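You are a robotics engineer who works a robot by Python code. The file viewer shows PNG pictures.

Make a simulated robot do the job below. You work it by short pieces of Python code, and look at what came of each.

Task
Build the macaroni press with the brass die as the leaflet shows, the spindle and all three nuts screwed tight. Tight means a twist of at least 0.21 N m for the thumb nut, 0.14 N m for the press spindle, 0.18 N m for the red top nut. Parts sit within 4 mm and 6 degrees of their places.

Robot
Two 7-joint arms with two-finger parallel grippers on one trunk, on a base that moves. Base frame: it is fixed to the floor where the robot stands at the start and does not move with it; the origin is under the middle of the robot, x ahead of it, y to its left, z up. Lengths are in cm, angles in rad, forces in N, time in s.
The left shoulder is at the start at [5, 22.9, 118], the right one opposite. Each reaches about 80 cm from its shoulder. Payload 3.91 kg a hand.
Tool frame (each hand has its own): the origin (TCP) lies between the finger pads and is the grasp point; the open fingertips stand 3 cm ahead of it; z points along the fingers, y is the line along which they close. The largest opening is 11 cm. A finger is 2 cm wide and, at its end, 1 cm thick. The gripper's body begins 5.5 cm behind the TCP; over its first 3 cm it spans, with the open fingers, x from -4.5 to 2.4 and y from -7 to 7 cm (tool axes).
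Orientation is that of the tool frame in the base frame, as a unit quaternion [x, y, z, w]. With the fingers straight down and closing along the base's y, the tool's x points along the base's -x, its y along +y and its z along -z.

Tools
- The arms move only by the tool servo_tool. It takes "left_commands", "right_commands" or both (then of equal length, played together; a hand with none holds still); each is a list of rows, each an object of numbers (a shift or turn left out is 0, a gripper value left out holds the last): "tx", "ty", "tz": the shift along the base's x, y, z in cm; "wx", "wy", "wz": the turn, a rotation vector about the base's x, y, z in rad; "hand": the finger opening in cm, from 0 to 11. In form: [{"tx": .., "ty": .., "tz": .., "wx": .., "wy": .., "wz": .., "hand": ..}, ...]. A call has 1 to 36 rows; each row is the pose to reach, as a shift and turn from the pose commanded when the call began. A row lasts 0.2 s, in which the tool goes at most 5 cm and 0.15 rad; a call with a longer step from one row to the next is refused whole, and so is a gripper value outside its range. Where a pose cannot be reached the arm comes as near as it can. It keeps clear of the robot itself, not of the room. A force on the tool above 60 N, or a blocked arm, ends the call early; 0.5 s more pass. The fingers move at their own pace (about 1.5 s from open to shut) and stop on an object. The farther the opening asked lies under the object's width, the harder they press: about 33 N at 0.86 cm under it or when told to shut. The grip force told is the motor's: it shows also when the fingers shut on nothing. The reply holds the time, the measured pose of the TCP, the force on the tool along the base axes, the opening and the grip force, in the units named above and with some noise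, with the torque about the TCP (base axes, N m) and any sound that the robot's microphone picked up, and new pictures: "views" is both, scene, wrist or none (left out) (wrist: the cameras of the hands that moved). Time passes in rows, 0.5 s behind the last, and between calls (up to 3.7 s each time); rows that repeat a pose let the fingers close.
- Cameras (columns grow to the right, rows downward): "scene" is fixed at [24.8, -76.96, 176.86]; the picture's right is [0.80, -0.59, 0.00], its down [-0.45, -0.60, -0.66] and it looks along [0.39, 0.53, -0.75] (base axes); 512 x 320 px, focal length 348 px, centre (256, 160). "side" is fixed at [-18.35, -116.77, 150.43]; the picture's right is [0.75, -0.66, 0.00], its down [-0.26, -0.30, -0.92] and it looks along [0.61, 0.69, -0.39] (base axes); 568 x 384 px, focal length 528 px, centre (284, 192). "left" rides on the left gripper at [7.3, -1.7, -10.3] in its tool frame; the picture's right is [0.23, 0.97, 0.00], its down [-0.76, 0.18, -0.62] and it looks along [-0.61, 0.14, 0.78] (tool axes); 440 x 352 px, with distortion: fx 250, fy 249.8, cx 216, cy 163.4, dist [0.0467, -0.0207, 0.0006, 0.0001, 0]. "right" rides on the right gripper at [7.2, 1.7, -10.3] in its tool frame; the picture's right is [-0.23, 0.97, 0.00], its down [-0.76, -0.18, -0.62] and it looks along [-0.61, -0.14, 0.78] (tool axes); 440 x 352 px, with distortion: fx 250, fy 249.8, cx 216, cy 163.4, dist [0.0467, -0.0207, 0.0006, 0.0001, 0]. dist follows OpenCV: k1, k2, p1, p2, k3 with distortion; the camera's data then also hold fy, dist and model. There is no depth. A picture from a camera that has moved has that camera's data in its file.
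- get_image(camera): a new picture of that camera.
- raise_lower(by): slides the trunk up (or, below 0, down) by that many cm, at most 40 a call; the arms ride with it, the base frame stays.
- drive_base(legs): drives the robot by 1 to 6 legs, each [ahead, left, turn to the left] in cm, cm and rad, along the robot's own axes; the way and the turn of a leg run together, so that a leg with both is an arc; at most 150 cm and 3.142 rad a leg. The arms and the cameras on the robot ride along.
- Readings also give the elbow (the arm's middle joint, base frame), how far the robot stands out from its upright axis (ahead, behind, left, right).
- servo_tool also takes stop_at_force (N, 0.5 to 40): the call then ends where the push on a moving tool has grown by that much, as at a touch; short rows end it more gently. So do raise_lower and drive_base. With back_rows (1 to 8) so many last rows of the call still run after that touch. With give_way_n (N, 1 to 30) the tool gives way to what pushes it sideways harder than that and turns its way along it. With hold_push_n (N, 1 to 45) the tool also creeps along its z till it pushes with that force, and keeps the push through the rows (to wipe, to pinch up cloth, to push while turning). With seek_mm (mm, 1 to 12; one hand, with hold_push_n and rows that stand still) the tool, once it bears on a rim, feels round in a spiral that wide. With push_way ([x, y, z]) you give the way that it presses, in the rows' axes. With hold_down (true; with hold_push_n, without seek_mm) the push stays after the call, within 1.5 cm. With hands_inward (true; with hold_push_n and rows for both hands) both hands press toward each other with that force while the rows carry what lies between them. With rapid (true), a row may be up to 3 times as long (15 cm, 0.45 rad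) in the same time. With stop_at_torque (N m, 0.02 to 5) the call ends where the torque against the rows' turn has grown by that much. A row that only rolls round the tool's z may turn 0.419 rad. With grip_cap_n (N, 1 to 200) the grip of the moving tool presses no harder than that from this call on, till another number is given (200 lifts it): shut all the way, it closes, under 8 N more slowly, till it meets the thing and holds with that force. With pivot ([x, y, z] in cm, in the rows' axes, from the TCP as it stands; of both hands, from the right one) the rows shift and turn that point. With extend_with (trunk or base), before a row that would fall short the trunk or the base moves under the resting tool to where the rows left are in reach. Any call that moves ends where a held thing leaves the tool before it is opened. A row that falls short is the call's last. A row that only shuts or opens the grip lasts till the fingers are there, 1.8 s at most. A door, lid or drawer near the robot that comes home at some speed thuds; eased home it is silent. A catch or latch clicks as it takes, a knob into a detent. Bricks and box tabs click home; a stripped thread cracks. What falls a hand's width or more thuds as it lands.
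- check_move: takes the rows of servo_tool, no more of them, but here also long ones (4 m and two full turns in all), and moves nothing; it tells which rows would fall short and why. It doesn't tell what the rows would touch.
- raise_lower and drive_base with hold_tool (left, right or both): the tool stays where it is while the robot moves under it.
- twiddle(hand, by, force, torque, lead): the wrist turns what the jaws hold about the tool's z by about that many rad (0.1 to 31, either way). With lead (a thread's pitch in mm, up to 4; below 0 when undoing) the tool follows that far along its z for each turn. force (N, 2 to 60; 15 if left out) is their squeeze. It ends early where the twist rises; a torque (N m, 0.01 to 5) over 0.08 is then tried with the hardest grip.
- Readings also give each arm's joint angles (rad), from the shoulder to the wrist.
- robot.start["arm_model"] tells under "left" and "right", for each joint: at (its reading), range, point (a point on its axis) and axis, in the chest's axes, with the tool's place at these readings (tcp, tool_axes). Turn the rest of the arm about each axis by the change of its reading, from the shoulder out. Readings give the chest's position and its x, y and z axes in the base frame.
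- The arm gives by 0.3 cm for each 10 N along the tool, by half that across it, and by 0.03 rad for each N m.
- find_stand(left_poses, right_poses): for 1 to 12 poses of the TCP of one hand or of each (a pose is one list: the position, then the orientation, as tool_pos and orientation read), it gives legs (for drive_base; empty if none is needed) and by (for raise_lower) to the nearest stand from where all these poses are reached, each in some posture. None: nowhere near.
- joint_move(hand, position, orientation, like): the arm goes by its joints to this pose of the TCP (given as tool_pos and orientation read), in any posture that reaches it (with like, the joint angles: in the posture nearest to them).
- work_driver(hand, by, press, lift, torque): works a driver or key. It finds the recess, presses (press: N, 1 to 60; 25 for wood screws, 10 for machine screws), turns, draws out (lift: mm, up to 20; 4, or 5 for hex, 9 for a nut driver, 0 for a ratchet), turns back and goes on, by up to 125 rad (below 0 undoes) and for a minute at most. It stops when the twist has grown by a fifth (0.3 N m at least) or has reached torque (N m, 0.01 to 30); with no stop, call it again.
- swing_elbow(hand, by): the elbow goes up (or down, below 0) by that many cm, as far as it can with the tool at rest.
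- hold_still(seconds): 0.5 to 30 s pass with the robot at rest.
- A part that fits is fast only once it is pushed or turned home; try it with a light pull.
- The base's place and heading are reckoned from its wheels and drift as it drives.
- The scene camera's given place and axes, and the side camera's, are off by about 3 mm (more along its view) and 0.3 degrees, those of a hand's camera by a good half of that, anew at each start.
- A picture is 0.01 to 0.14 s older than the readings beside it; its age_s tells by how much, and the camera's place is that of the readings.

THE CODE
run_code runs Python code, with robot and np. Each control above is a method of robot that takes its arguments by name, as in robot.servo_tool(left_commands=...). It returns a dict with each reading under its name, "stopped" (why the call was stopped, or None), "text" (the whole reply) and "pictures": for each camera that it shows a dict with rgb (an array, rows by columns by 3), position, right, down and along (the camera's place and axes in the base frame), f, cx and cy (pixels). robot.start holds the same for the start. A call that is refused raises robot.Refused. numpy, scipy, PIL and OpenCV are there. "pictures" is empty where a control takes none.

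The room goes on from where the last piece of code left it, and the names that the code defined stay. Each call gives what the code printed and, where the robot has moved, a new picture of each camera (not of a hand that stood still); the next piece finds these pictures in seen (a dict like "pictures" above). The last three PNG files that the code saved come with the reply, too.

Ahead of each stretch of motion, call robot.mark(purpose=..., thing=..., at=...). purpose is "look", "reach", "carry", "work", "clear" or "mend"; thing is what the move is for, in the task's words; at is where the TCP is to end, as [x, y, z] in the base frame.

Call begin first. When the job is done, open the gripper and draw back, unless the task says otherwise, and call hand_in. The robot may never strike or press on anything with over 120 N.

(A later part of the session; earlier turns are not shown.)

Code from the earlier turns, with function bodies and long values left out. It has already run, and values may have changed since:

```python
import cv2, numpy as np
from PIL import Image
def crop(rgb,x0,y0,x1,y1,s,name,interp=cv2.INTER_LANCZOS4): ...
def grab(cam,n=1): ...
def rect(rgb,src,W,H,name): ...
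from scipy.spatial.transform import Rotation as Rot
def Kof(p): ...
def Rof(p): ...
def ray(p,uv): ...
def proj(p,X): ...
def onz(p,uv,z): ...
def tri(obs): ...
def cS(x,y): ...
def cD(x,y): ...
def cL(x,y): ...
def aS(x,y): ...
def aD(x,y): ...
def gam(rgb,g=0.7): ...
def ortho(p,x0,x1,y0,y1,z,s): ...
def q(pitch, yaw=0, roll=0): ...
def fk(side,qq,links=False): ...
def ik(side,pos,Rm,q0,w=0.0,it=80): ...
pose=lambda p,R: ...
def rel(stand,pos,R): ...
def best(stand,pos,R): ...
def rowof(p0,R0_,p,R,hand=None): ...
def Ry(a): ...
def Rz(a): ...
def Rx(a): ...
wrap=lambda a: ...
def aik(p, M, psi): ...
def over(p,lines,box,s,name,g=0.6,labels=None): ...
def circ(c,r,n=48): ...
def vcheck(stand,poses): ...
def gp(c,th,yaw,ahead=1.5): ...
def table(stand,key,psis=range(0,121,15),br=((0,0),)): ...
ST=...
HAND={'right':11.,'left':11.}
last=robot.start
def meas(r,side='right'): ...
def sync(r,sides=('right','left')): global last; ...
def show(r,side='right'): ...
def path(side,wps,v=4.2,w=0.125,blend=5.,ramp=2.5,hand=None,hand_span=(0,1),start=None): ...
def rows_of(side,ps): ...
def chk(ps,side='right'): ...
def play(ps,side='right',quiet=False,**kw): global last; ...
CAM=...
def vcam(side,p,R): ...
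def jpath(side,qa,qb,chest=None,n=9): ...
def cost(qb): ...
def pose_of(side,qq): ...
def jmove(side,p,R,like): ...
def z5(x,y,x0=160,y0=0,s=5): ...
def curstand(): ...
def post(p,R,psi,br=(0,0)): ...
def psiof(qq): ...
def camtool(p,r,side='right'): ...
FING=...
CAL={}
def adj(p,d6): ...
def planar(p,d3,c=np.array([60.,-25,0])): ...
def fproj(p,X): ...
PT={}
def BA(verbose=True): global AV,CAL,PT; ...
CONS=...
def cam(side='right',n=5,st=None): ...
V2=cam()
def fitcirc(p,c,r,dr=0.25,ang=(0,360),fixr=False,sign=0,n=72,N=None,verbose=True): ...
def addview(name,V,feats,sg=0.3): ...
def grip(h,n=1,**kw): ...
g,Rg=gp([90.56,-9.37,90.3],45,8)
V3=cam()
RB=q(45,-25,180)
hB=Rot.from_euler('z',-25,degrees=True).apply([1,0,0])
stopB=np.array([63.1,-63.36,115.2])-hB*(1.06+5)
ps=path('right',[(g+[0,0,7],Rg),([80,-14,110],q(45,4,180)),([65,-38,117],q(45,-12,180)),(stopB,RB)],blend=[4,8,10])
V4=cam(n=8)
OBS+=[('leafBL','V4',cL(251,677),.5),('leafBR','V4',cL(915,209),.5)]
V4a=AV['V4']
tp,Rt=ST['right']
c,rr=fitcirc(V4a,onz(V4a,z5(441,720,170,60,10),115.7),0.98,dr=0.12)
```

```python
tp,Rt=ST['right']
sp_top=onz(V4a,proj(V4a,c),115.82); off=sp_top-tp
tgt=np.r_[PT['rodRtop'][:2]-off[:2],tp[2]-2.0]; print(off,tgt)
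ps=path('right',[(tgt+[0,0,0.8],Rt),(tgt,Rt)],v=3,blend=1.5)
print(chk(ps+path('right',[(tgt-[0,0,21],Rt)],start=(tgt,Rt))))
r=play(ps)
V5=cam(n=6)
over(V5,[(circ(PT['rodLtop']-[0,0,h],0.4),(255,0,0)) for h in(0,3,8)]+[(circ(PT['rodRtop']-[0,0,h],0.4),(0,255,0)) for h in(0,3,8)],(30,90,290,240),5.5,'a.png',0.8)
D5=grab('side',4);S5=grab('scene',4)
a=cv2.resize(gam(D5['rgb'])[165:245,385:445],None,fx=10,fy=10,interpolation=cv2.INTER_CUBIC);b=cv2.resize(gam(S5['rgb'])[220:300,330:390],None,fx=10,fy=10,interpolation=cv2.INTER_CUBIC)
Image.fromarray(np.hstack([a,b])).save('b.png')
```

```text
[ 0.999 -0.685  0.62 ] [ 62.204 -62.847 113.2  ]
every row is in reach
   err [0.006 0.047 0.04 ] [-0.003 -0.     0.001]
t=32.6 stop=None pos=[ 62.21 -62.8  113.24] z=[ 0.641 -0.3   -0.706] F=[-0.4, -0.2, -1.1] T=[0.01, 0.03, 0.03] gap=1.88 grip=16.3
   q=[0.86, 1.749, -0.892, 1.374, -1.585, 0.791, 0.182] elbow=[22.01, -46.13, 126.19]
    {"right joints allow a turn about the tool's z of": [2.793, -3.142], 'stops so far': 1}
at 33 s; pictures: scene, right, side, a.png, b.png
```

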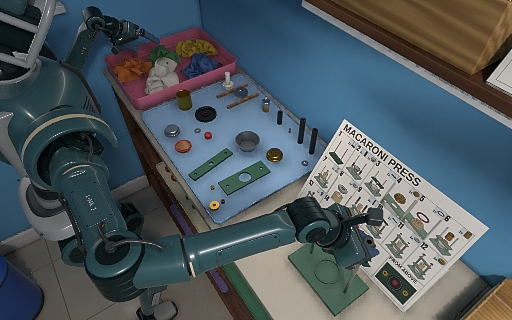

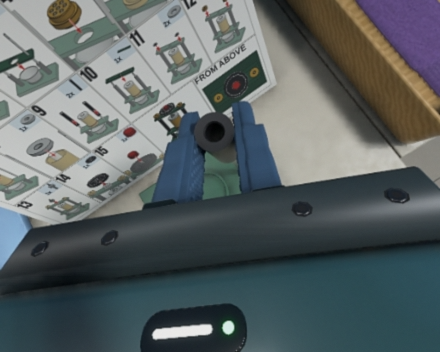

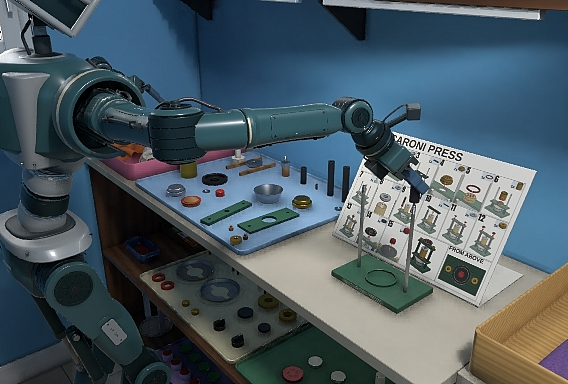

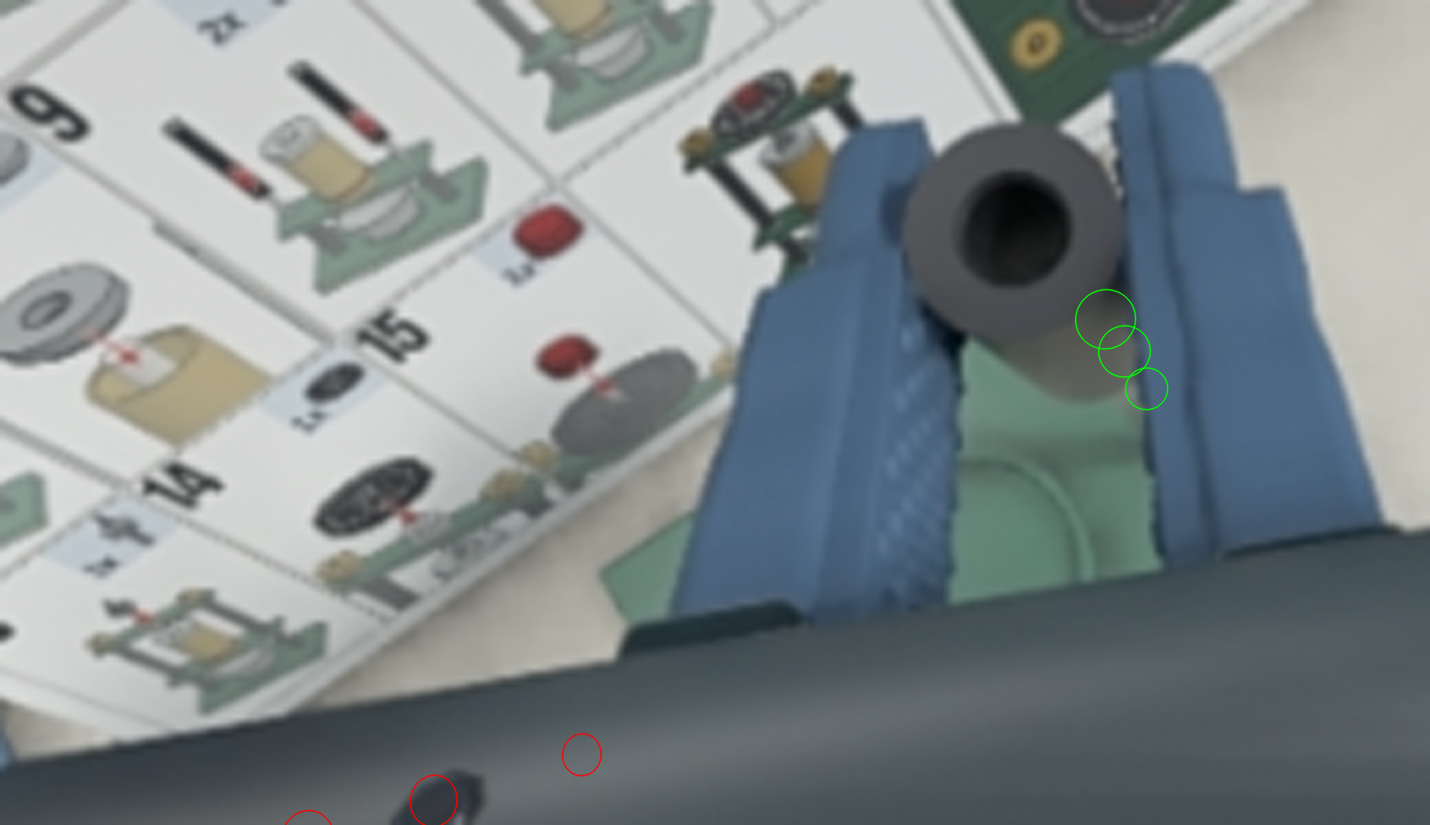

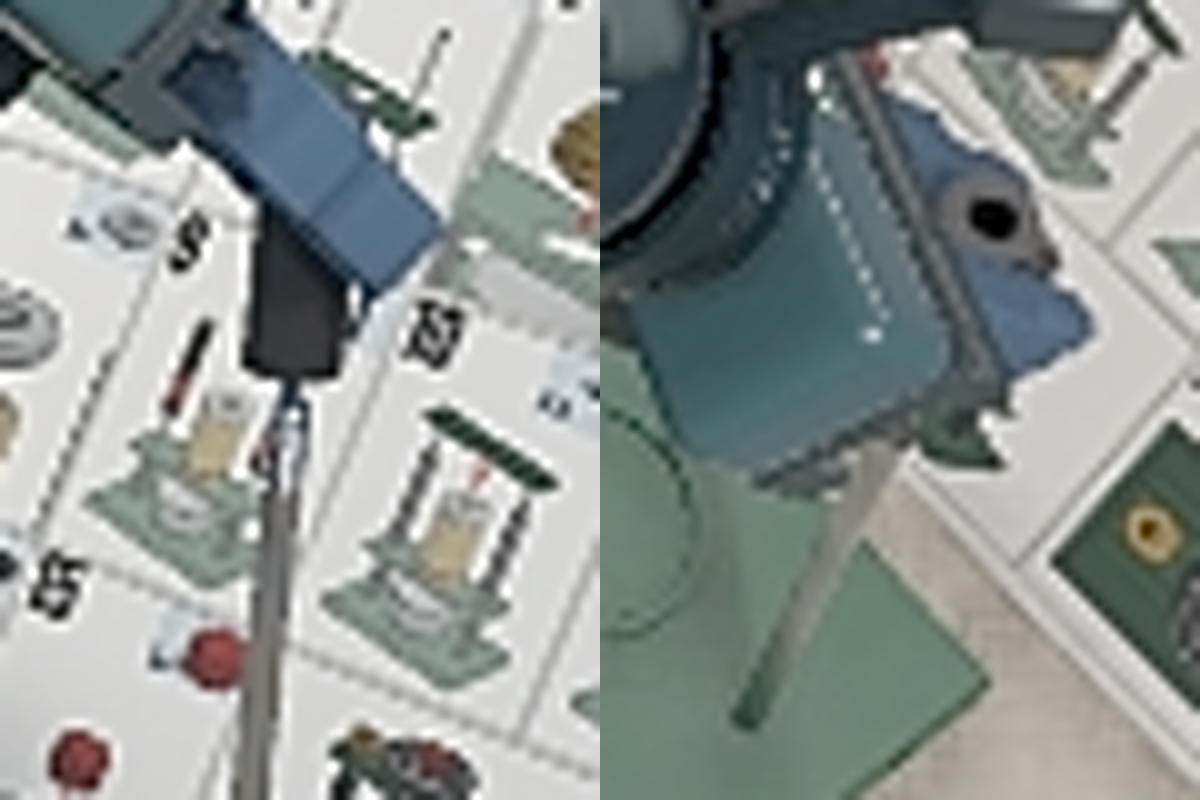

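```python
def line(d,step,side='right',R=None):
    p,R_=ST[side]; d=np.array(d,float); n=max(1,int(np.ceil(np.linalg.norm(d)/step-1e-6)))
    return [(p+d*k/n,R_,None) for k in range(1,n+1)]
p,R_=ST['right']
zs=list(np.arange(0.2,1.61,0.2))+list(np.arange(2.0,7.1,0.5))
r=play([(p-[0,0,z],R_,None) for z in zs],stop_at_force=3.5); print(r['text'][-400:])
```

```text
err [ 0.056  0.017 -0.02 ] [-0.006 -0.002 -0.003]
t=36.7 stop=None pos=[ 62.26 -62.83 106.18] z=[ 0.641 -0.305 -0.704] F=[1.2, -1.1, 0.4] T=[0.02, 0.0, -0.04] gap=1.87 grip=16.4
   q=[0.782, 1.731, -1.037, 1.377, -1.578, 0.572, 0.229] elbow=[22.65, -46.01, 125.72]
    {"right joints allow a turn about the tool's z of": [2.793, -3.142], 'stops so far': 1}
7, 1.377, -1.578, 0.572, 0.229]
right_elbow: [22.65, -46.01, 125.72]
right joints allow a turn about the tool's z of: [2.793, -3.142]
trunk travel left (down, up): [-45.0, 5.3]
robot x, y, heading: [17.79, 7.68, 0.033]
stands out: [50.0, 29.5, 48.7, 75.5]
chest position: [17.78, 7.44, 122.84]
chest axes: [[0.9996, 0.0273, -0.0001], [-0.0273, 0.9996, 0.0002], [0.0001, -0.0002, 1.0]]
stops so far: 1
at 37 s; pictures: scene, right, side
```

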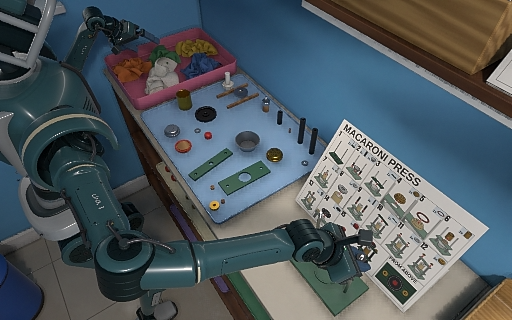

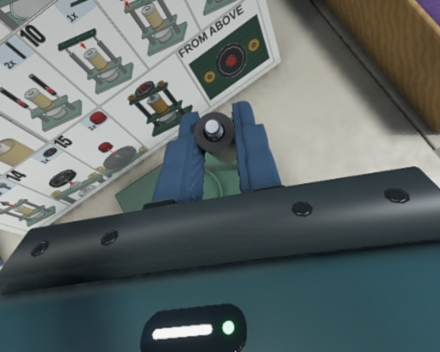

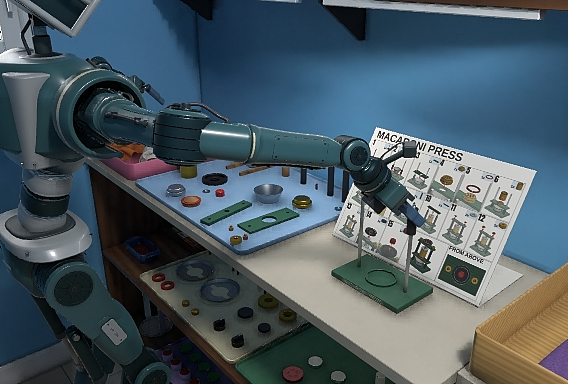

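```python
def fixed(name,n=4):
    p=grab(name,n); return planar(adj(p,CAL[name]),CAL['st0'])
D6=fixed('side'); S6=fixed('scene'); V6=cam()
c0=V6['position']; Rc=Rof(V6)
def box(c,Rm,x,y,z):
    P=np.array([[a,b,d] for a in x for b in y for d in z])@Rm+c
    return [(P[[i,j]],(255,0,0)) for i in range(8) for j in range(i+1,8) if bin(i^j).count('1')==1]
L=box(c0,Rc,(-1.1,1.1),(-1.1,1.1),(-2.2,0))+[([PT['rodRbase'],PT['rodRtop']+[0,0,14]],(0,255,0))]
a=over(D6,L,(370,125,440,235),9,None,0.7); b=over(S6,L,(325,200,395,310),9,None,0.7)
Image.fromarray(np.hstack([a,b])).save('a.png'); print(c0,PT['rodRtop'])
over(V6,[(circ(PT['rodRtop'],0.4),(0,255,0))],(170,90,260,180),10,'b.png',0.8)
```

```text
[ 59.674 -63.361 118.686] [ 63.203 -63.532 107.589]
at 37 s; pictures: a.png, b.png
```

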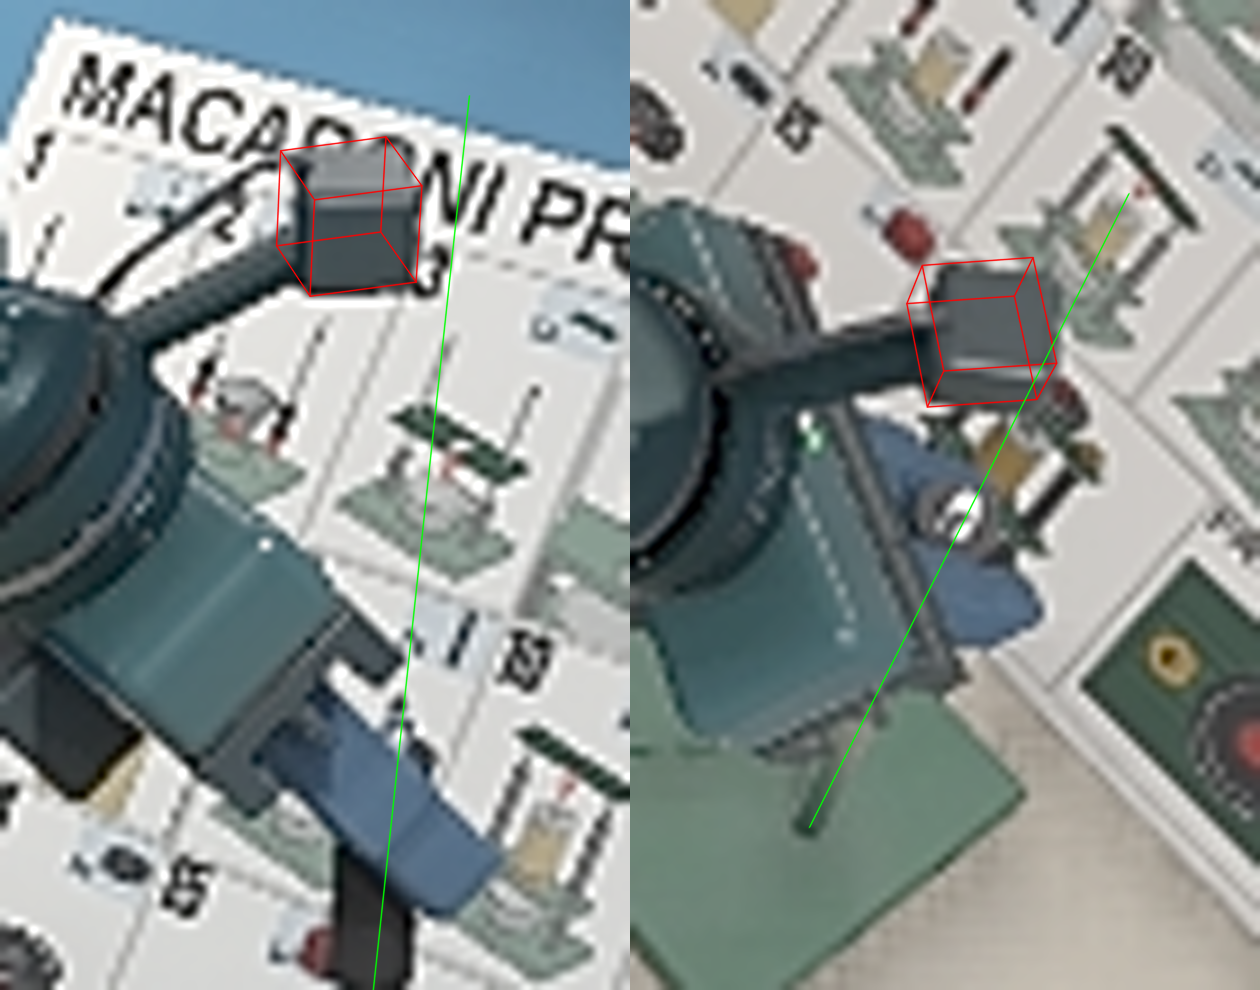

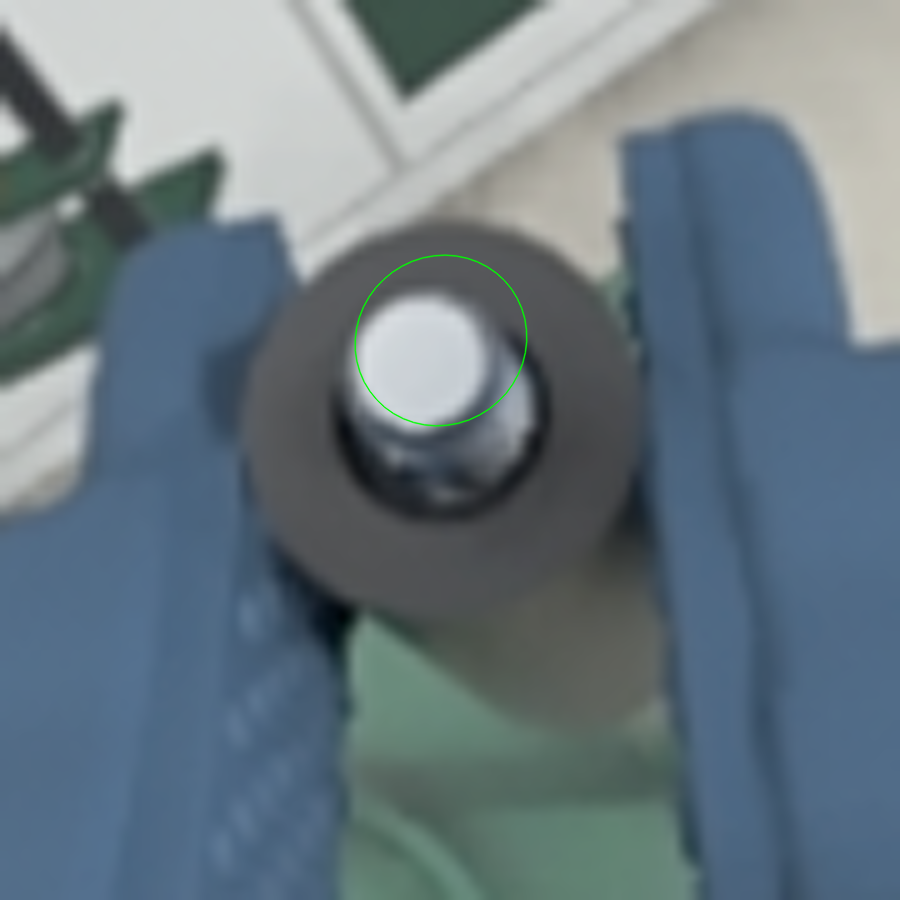

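```python
def descend(fast,slow,fs=0.5,ss=0.15,**kw):
    p,R_=ST['right']; n1=int(np.ceil(fast/fs-1e-6)) if fast>0 else 0; n2=int(np.ceil(slow/ss-1e-6))
    zs=[fast*k/n1 for k in range(1,n1+1)]+[fast+slow*k/n2 for k in range(1,n2+1)]
    return play([(p-[0,0,z],R_,None) for z in zs],**kw)
r=descend(13.3,1.3,stop_at_force=4,give_way_n=2); print(r['text'][-300:])
```

```text
t=39.6 stop=stopped in row 12 (right hand): the force on the tool changed by as much as was asked; the commanded pose now lies on the row's line, as far along as the tool got pos=[ 62.31 -62.82 101.1 ] z=[ 0.641 -0.302 -0.706] F=[0.2, -0.2, 0.0] T=[-0.01, -0.01, 0.0] gap=1.87 grip=16.3
   q=[0.719, 1.679, -1.112, 1.34, -1.592, 0.436, 0.258] elbow=[23.81, -46.22, 124.35]
    {"right joints allow a turn about the tool's z of": [2.618, -3.316], 'stops so far': 1, 'stopped in row 12 (right hand)': "the force on the tool changed by as much as was asked; the commanded pose now lies on the row's line, as far along as the tool got"}
chest position: [17.76, 7.45, 122.83]
chest axes: [[0.9996, 0.0272, 0.0], [-0.0272, 0.9996, 0.0001], [0.0, -0.0001, 1.0]]
stops so far: 1
stopped in row 12 (right hand): the force on the tool changed by as much as was asked; the commanded pose now lies on the row's line, as far along as the tool got
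at 40 s; pictures: scene, right, side
```

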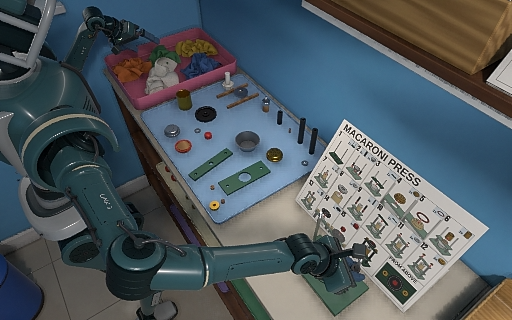

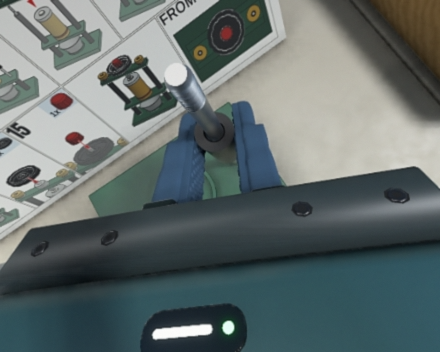

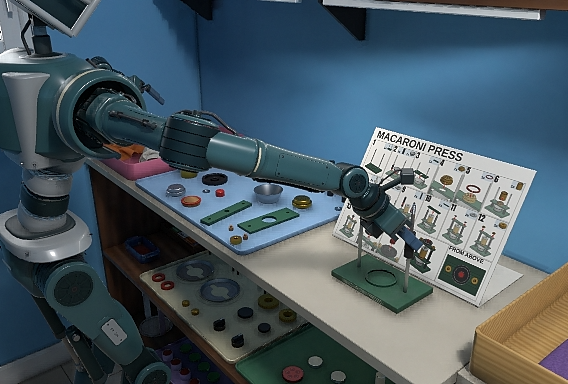

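```python
V7=cam()
c7,r7=fitcirc(V7,onz(V7,[176,74],107.6),0.3,dr=0.06); c6,r6=fitcirc(V6,onz(V6,z5(420,360,170,90,10),107.6),0.3,dr=0.08)
addview('V6',V6,{'rodRtop':proj(V6,c6)},0.25); addview('V7',V7,{'rodRtop':proj(V7,c7)},0.3); BA(False); print(PT['rodRtop'],PT['rodLtop'],PT['rodRbase'])
r=descend(8.2,1.3,stop_at_force=6,give_way_n=2)
```

```text
circle [ 63.223 -63.531 107.6  ] r 0.298 res 0.002 n 72
   circle [ 63.17  -63.392 107.6  ] r 0.305 res 0.003 n 72
[ 63.189 -63.489 107.618] [ 63.684 -50.338 107.611] [ 63.185 -63.499  87.376]
t=44.9 stop=stopped in row 25 (right hand): the force on the tool changed by as much as was asked; the commanded pose now lies on the row's line, as far along as the tool got pos=[ 62.22 -62.81  92.48] z=[ 0.643 -0.303 -0.703] F=[0.0, -0.7, 1.1] T=[-0.04, 0.02, -0.02] gap=1.87 grip=16.3
   q=[0.62, 1.538, -1.194, 1.208, -1.609, 0.243, 0.279] elbow=[26.63, -46.11, 120.72]
    {"right joints allow a turn about the tool's z of": [2.793, -3.316], 'stops so far': 1, 'stopped in row 25 (right hand)': "the force on the tool changed by as much as was asked; the commanded pose now lies on the row's line, as far along as the tool got"}
at 45 s; pictures: scene, right, side
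```

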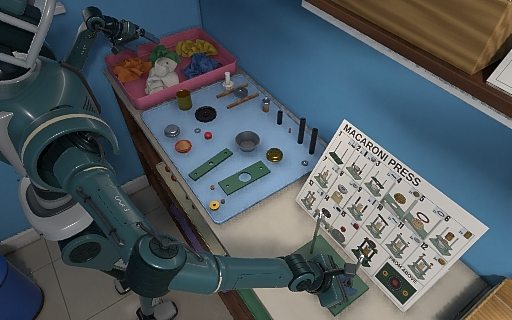

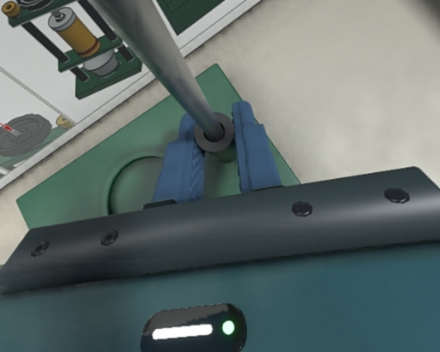

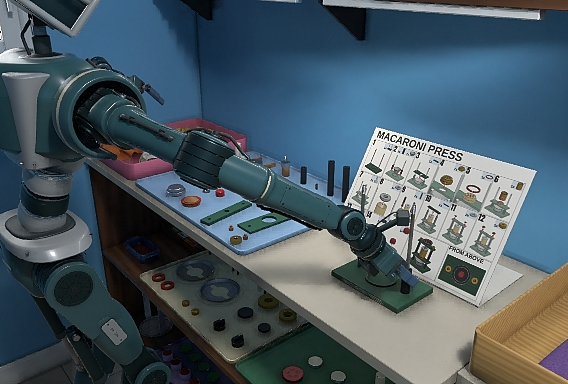

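```python
V8=cam()
robot.mark(purpose='clear',thing='short spacer on the far rod',at=[58,-60.8,97])
r=grip(3.8)
p,R_=ST['right']; zt=R_.as_matrix()[:,2]
g,Rg=gp([90.77,-3.2,90.3],45,14); zg=Rg.as_matrix()[:,2]
ps=path('right',[(p-7*zt,R_),([56,-43,103],q(45,-12,180)),([70,-15,103],q(45,8,180)),(g-7*zg,Rg),(g,Rg)],blend=[3,8,10,4]); print(len(ps),chk(ps))
```

```text
t=45.5 stop=None pos=[ 62.28 -62.77  92.29] z=[ 0.643 -0.303 -0.703] F=[-0.7, 0.8, -0.3] T=[0.02, 0.01, 0.03] gap=3.77 grip=0.0
   q=[0.618, 1.536, -1.196, 1.208, -1.613, 0.241, 0.283] elbow=[26.63, -46.11, 120.72]
    {"right joints allow a turn about the tool's z of": [2.793, -3.316], 'stops so far': 1}
22 every row is in reach
at 45 s; pictures: scene, right, side
```

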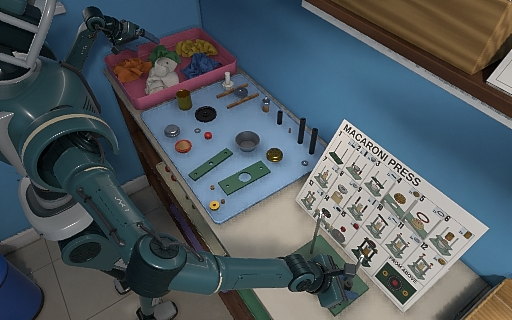

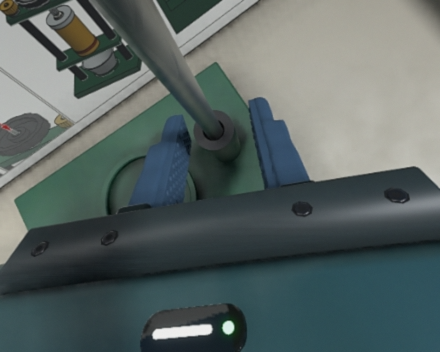

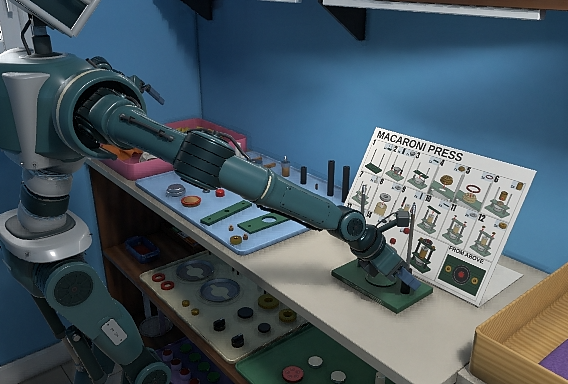

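```python
_play=play
def play(ps,side='right',quiet=False,gain=0.5,**kw):
    r=_play(ps,side,quiet,**kw)
    if r['stopped'] is None and np.linalg.norm(r[side+'_wrist_force'])<3.5:
        pm,Rm=meas(r,side); p,R_=ST[side]
        if np.linalg.norm(pm-p)<0.6: ST[side]=[p+gain*(pm-p),Rot.from_rotvec(gain*(Rm*R_.inv()).as_rotvec())*R_]
    return r
ps=path('right',[(p-7*zt,R_),([56,-43,103],q(45,-12,180)),([70,-15,103],q(45,8,180)),(g-5*zg,Rg)],blend=[3,8,10,4])
robot.mark(purpose='reach',thing='second short spacer',at=list(g))
r=play(ps)
V9=cam(); c,rr=fitcirc(V9,[90.77,-3.2,91.8],1.0,ang=(-110,130),dr=0.3); print(c-ST['right'][0])
over(V9,[(circ(c,rr),(255,255,0))],(0,0,440,200),3.4,'a.png',0.7)
```

```text
err [-0.01  -0.078 -0.126] [-0.004  0.006 -0.005]
t=50.0 stop=None pos=[86.3  -4.39 94.77] z=[ 0.683  0.165 -0.712] F=[0.0, 0.4, 0.3] T=[-0.04, -0.02, 0.0] gap=3.77 grip=0.0
   q=[1.11, 0.445, -1.25, 1.201, -2.445, 0.855, 0.667] elbow=[50.06, -26.06, 110.64]
    {"right joints allow a turn about the tool's z of": [2.793, -4.538], 'stops so far': 1}
   circle [90.85  -3.199 91.8  ] r 0.991 res 0.005 n 48
[ 4.545  1.152 -3.033]
at 50 s; pictures: scene, right, side, a.png
```

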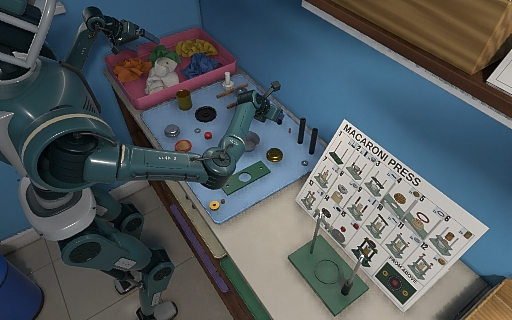

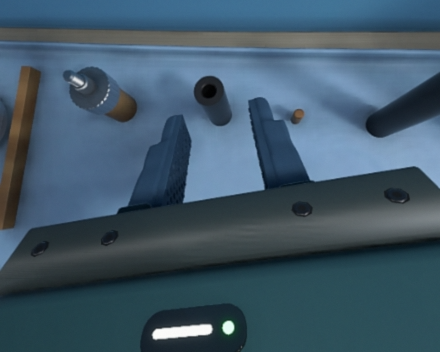

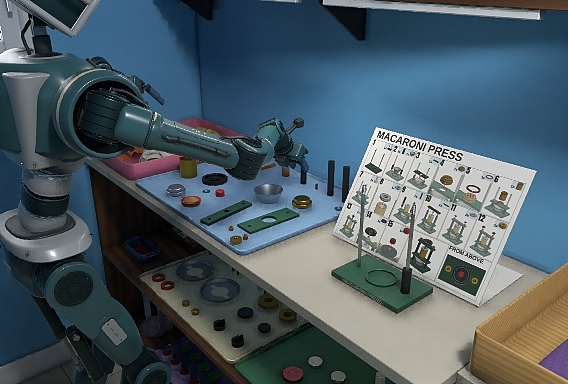

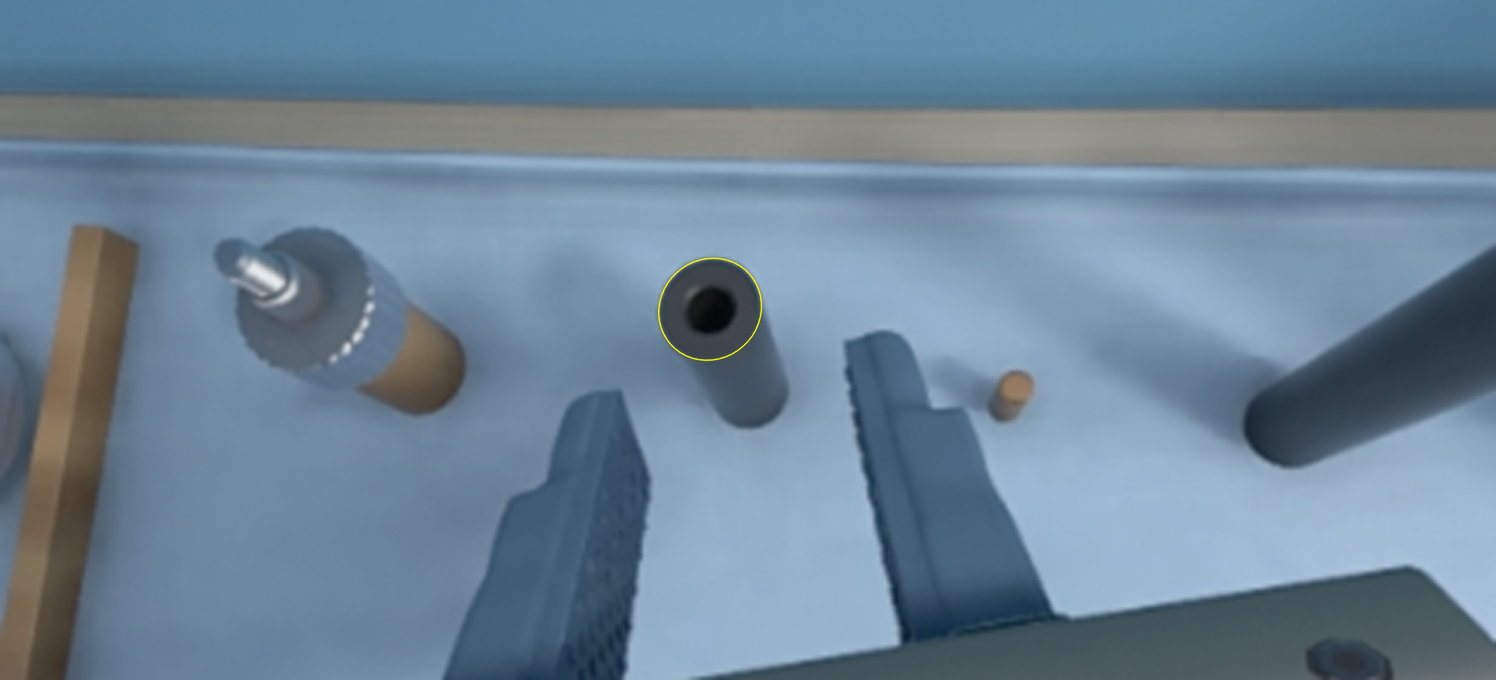

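```python
cs=[];As=[]
for V in (V2,V3,V4,V5,V6,V7,V8,V9):
    pm,Rm=V['tool']; M=Rm.as_matrix(); cs.append(M.T@(V['raw']['position']-pm)); As.append(Rof(V['raw'])@M)
cs+= [np.array(a) for a in([7.27,1.5,-10.36],[7.09,1.61,-10.37],[7.071,1.479,-10.45],[7.221,1.828,-10.295])]
print(np.mean(cs,0),np.std(cs,0)); u,s,vt=np.linalg.svd(np.mean(As,0)); CAM['right']=(np.mean(cs,0),u@vt); print(CAM['right'][1].round(4))
BA(False); CT=adj(vcam('right',np.zeros(3),Rot.identity()),CAL['right']); print(CAL['right'])
for uv,X in FING: print(onz(CT,uv,3.0))
d=ray(CT,proj(V4a,sp_top)); 
for z in (0.2,0.3,0.4): print('spacer top in tool',onz(CT,proj(V4a,sp_top),z))
```

```text
[  7.281   1.766 -10.284] [0.105 0.172 0.092]
[[-0.227  0.974  0.   ]
 [-0.762 -0.177 -0.623]
 [-0.607 -0.141  0.782]]
[-0.208  0.12   0.077 -0.002 -0.003  0.001]
[ 0.932 -5.498  3.   ]
[-0.922 -5.51   3.   ]
[0.946 5.519 3.   ]
[-0.939  5.53   3.   ]
spacer top in tool [1.033 0.01  0.2  ]
spacer top in tool [ 0.974 -0.004  0.3  ]
spacer top in tool [ 0.916 -0.019  0.4  ]
at 50 s; pictures: none, as the robot has not moved
```

```python
CAM['right']=(np.array([7.24,1.73,-10.3]),CAM['right'][1]); BA(False); CT=adj(vcam('right',np.zeros(3),Rot.identity()),CAL['right']); print(CAL['right'],PT['rodLtop'],PT['rodRtop'])
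def place(V,pose):
    p,R_=pose; M=R_.as_matrix(); o=dict(V); o['position']=p+M@CT['position']
    for k in('right','down','along'): o[k]=M@CT[k]
    o['cmd']=(p.copy(),R_); return o
def cam(side='right',n=6):
    p=grab(side,n); a=place(p,ST['right']); a['raw']=p; a['tool']=meas(last,side); return a
V9=place(V9,ST['right']); c,rr=fitcirc(V9,[90.77,-3.2,91.8],1.0,ang=(-110,130),dr=0.3)
g,Rg=gp([c[0],c[1],90.3],45,14)
r=play(path('right',[(g,Rg)],v=2.5)); r=grip(1.4)
RA=q(45,-20,180); hA=Rot.from_euler('z',-20,degrees=True).apply([1,0,0])
stopA=np.r_[PT['rodLtop'][:2],114.6]-hA*(1.06+4.6)
ps=path('right',[(g+[0,0,7],Rg),([78,-11,109],q(45,6,180)),([62,-36,115.5],q(45,-12,180)),(stopA,RA)],blend=[3,8,10]); t_=chk(ps); print(len(ps),t_)
if abs(r['right_finger_gap']-1.9)<0.15 and t_.startswith('every'):
    robot.mark(purpose='carry',thing='short spacer onto the near rod',at=[62.7,-50,92.4])
    r=play(ps); V10=cam()
    over(V10,[(circ(PT['rodLtop'],0.3),(255,0,0)),(circ(PT['rodRtop'],0.3),(255,0,0))],(160,60,400,180),6,'a.png',0.8)
```

```text
[-0.182  0.066  0.062 -0.002 -0.002  0.001] [ 63.641 -50.263 107.645] [ 63.152 -63.391 107.652]
   circle [90.625 -2.906 91.8  ] r 0.995 res 0.007 n 48
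   err [ 0.044 -0.138 -0.131] [ 0.004  0.    -0.002]
t=51.2 stop=None pos=[89.64 -3.3  91.23] z=[ 0.686  0.172 -0.707] F=[-0.3, -0.1, 0.0] T=[0.0, 0.0, 0.02] gap=3.77 grip=0.0
   q=[1.11, 0.286, -1.257, 0.883, -2.395, 0.7, 0.545] elbow=[51.02, -21.46, 109.91]
    {"right joints allow a turn about the tool's z of": [2.793, -4.189], 'stops so far': 1}
t=52.0 stop=None pos=[89.62 -3.25 91.26] z=[ 0.693  0.17  -0.701] F=[0.3, -0.3, 0.4] T=[0.02, -0.03, 0.0] gap=1.91 grip=18.0
   q=[1.108, 0.288, -1.258, 0.89, -2.41, 0.698, 0.555] elbow=[51.0, -21.52, 110.18]
    {"right joints allow a turn about the tool's z of": [2.793, -4.189], 'stops so far': 1}
19 every row is in reach
   err [-0.062 -0.143 -0.12 ] [ 0.    -0.003  0.001]
t=56.3 stop=None pos=[ 58.26 -48.47 114.48] z=[ 0.667 -0.241 -0.705] F=[-0.1, 0.0, -0.6] T=[-0.03, 0.01, 0.0] gap=1.91 grip=17.8
   q=[1.15, 1.953, -1.11, 1.993, -1.819, 0.874, 0.604] elbow=[15.71, -44.87, 127.52]
    {"right joints allow a turn about the tool's z of": [2.443, -3.665], 'stops so far': 1}
at 56 s; pictures: scene, right, side, a.png
```

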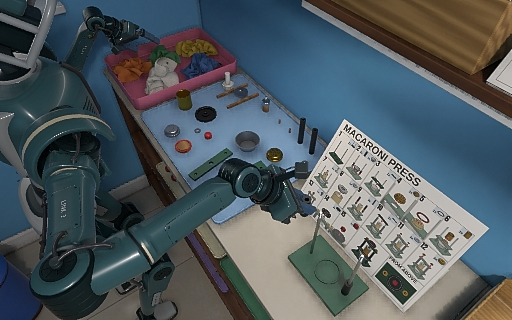

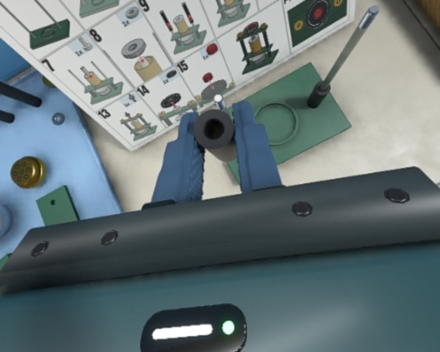

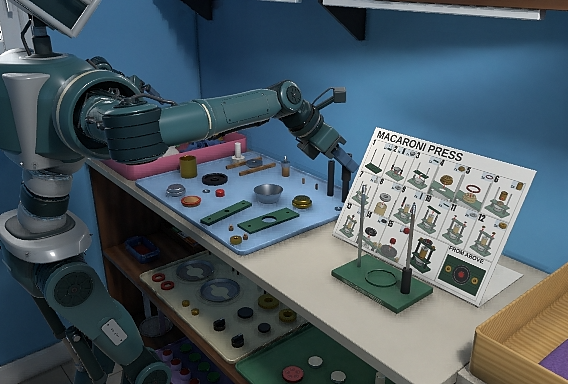

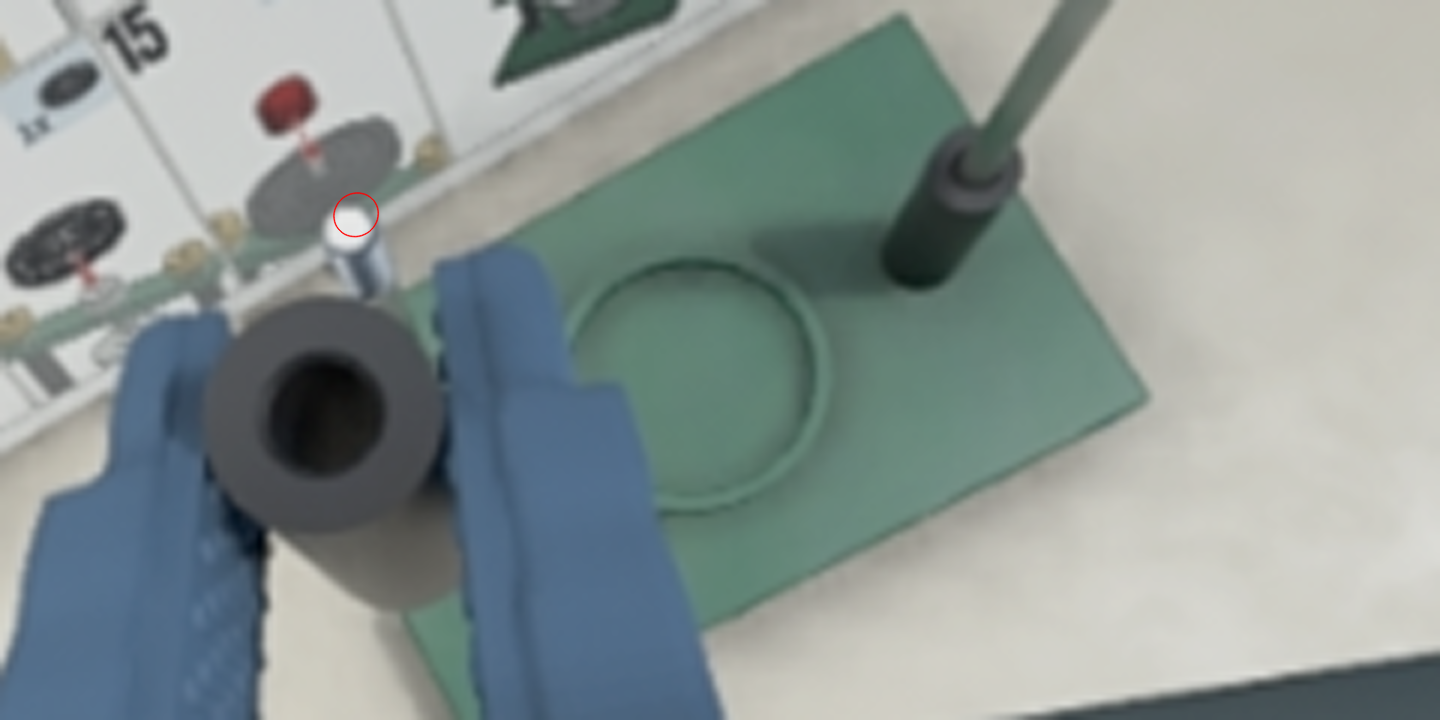

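```python
tp,Rt=ST['right']
ct_,rt_=fitcirc(V10,onz(V10,z5(351,228,160,60,6),107.63),0.3,dr=0.08)
c,rr=fitcirc(V10,onz(V10,z5(324,415,160,60,6),tp[2]+0.6),1.0,dr=0.12)
cb,rb=fitcirc(V10,c-[0,0,5.5],rr,dr=0.3,ang=(135,215),fixr=True); print(c-tp,cb-c)
print('raw tip',onz(adj(V10['raw'],CAL['right']),proj(V10,ct_),107.63))
c2,_=fitcirc(V10,[63.3,-56.8,87.6],3.3,dr=0.3,ang=(-200,60))
addview('V10',V10,{'rodLtop':proj(V10,ct_)},0.25); OBS+=[('rodRtop','V10',np.array([374.5,9.5]),0.8),('c3','V10',z5(903,12,160,60,6),0.5),('c2','V10',z5(1148,397,160,60,6),0.5)]
BA(False); print(PT['rodLtop'],PT['rodRtop'],PT['c2'],PT['c3'])
```

```text
circle [ 63.533 -50.074 107.63 ] r 0.301 res 0.008 n 72
   circle [ 59.234 -48.748 115.14 ] r 1.004 res 0.021 n 72
   circle [ 59.25  -48.725 109.64 ] r 1.004 res 0.007 n 16
[ 0.942 -0.349  0.6  ] [ 0.017  0.024 -5.5  ]
raw tip [ 63.538 -50.197 107.63 ]
   circle [ 63.327 -56.697  87.6  ] r 3.198 res 0.012 n 52
[ 63.628 -50.221 107.6  ] [ 63.14  -63.392 107.611] [ 57.155 -65.944  87.362] [ 68.989 -66.43   87.301]
at 56 s; pictures: none, as the robot has not moved
```

```python
d=(ct_-(c+cb)/2)[:2]; tgt=np.r_[tp[:2]+d,113.15]; print(d,tgt)
ps=path('right',[(tgt+[0,0,0.6],Rt),(tgt,Rt)],v=3,blend=1.5)
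print(chk(ps+path('right',[(tgt-[0,0,21],Rt)],start=(tgt,Rt))))
r=play(ps,gain=0)
p,R_=ST['right']
zs=list(np.arange(0.2,1.41,0.2))+list(np.arange(1.8,4.1,0.5))
r=play([(p-[0,0,z],R_,None) for z in zs],stop_at_force=3.5,gain=0)
if r['stopped'] is None:
    r=descend(ST['right'][0][2]-93.0,1.3,stop_at_force=6.5,give_way_n=2)
```

```text
[ 4.291 -1.337] [ 62.582 -49.736 113.15 ]
every row is in reach
   err [-0.062  0.126 -0.02 ] [ 0.    -0.001  0.001]
t=57.7 stop=None pos=[ 62.52 -49.61 113.13] z=[ 0.667 -0.241 -0.705] F=[-0.5, -0.7, 0.2] T=[0.02, -0.02, 0.03] gap=1.91 grip=18.2
   q=[1.112, 1.805, -1.082, 1.845, -1.864, 0.883, 0.585] elbow=[20.31, -45.77, 126.14]
    {"right joints allow a turn about the tool's z of": [2.443, -3.665], 'stops so far': 1}
t=60.9 stop=stopped in row 12 (right hand): the force on the tool changed by as much as was asked; the commanded pose now lies on the row's line, as far along as the tool got pos=[ 62.67 -49.65 109.47] z=[ 0.666 -0.243 -0.705] F=[0.6, 0.4, -0.7] T=[-0.08, 0.0, 0.0] gap=1.91 grip=18.1
   q=[1.065, 1.799, -1.159, 1.85, -1.937, 0.777, 0.656] elbow=[20.26, -46.06, 126.15]
    {"right joints allow a turn about the tool's z of": [2.269, -3.665], 'stops so far': 1, 'stopped in row 12 (right hand)': "the force on the tool changed by as much as was asked; the commanded pose now lies on the row's line, as far along as the tool got"}
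at 61 s; pictures: scene, right, side
```

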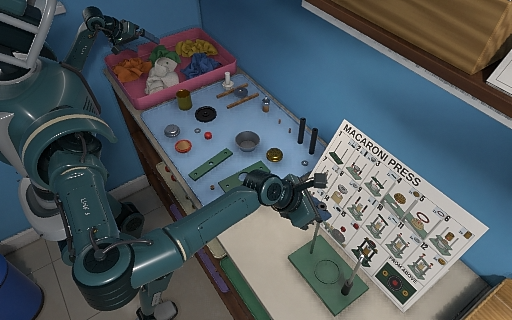

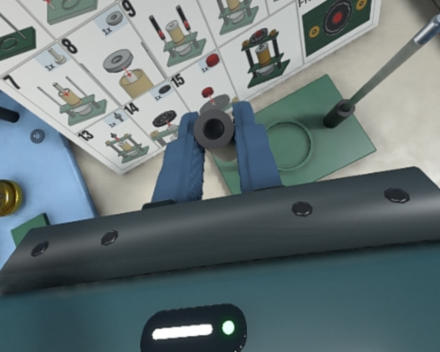

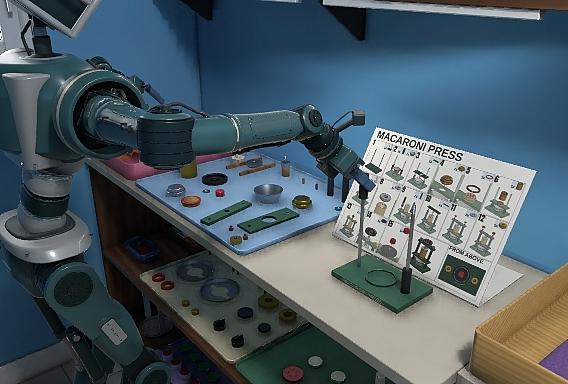

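```python
V11=cam()
r=descend(ST['right'][0][2]-93.0,0,stop_at_force=8,give_way_n=2)
if r['stopped'] is None: r=descend(0,1.3,stop_at_force=5)
```

```text
t=67.9 stop=None pos=[ 62.51 -49.68  93.08] z=[ 0.667 -0.241 -0.705] F=[1.1, -0.2, 0.5] T=[-0.01, 0.02, -0.02] gap=1.91 grip=18.5
   q=[0.899, 1.625, -1.47, 1.709, -2.527, 0.424, 1.21] elbow=[24.64, -46.18, 122.8]
    {"right joints allow a turn about the tool's z of": [1.745, -4.189], 'stops so far': 1}
t=70.1 stop=stopped in row 8 (right hand): the force on the tool changed by as much as was asked; the commanded pose now lies on the row's line, as far along as the tool got pos=[ 62.72 -49.61  92.42] z=[ 0.666 -0.243 -0.705] F=[-0.1, 0.2, 0.3] T=[-0.03, 0.0, -0.01] gap=1.91 grip=18.0
   q=[0.89, 1.613, -1.478, 1.696, -2.564, 0.415, 1.246] elbow=[25.1, -46.19, 122.57]
    {"right joints allow a turn about the tool's z of": [1.745, -4.189], 'stops so far': 1, 'stopped in row 8 (right hand)': "the force on the tool changed by as much as was asked; the commanded pose now lies on the row's line, as far along as the tool got"}
at 70 s; pictures: scene, right, side
```

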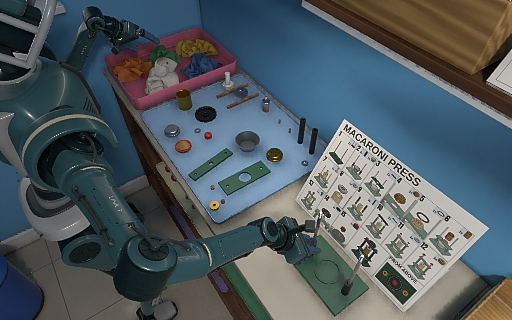

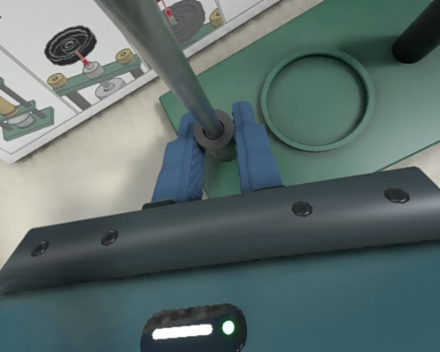

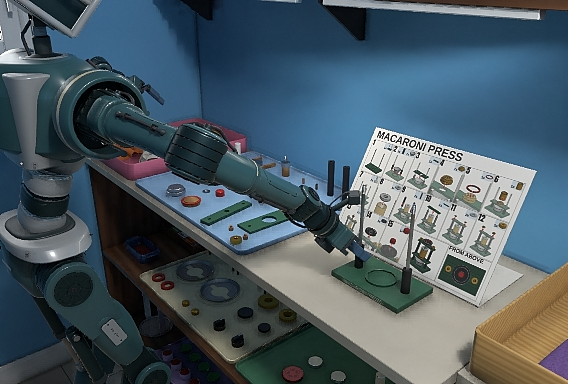

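```python
V12=cam()
for rr_ in (3.15,3.6): c,rr=fitcirc(V12,[63.38,-56.8,87.7],rr_,dr=0.2)
A1,A2=AV['V1'],AV['R2']
for z in (89.4,89.7,90.0):
    print(z)
    fitcirc(A1,[73.8,-5.9,z],4.45,dr=0.3,ang=(-80,95),sign=-1); fitcirc(A2,[73.8,-5.9,z],4.45,dr=0.35,ang=(-110,40))
print('floor'); fitcirc(A1,[73.8,-5.9,86.5],2.9,dr=0.3,ang=(-60,100)); fitcirc(A2,[73.8,-5.9,86.5],2.9,dr=0.3,ang=(-90,90))
over(V12,[(circ([63.38,-56.8,87.7],rr_),(255,0,0)) for rr_ in(3.15,3.6)],(240,30,400,170),7,'a.png',0.8)
L=[(circ([73.8,-5.95,89.7],4.5),(255,0,0)),(circ([73.8,-5.95,86.3],3.0),(255,255,0))]
a=over(A1,L,(135,155,230,215),8,None,0.8);b=over(A2,L,(270,100,330,160),8,None,0.8);d=over(AV['D'],L,(245,175,290,210),13.7143,None,0.8)
Image.fromarray(np.hstack([a,b,d[:480]])).save('b.png')
crop(gam(V12['rgb'],0.9),0,0,230,170,6,'c.png')
```

```text
circle [ 63.431 -56.64   87.7  ] r 3.153 res 0.014 n 72
   circle [ 63.486 -56.707  87.7  ] r 3.553 res 0.007 n 72
89.4
   circle [73.73  -5.725 89.4  ] r 4.469 res 0.01 n 35
   circle [74.272 -5.846 89.4  ] r 4.125 res 0.037 n 30
89.7
   circle [73.771 -5.812 89.7  ] r 4.424 res 0.012 n 35
   circle [74.055 -5.912 89.7  ] r 4.11 res 0.036 n 30
90.0
   circle [73.818 -5.897 90.   ] r 4.377 res 0.01 n 35
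   circle [73.858 -5.988 90.   ] r 4.085 res 0.033 n 30
floor
   circle [73.824 -5.812 86.5  ] r 2.8 res 0.008 n 32
   circle [73.727 -5.946 86.5  ] r 2.818 res 0.025 n 36
at 70 s; pictures: a.png, b.png, c.png
```

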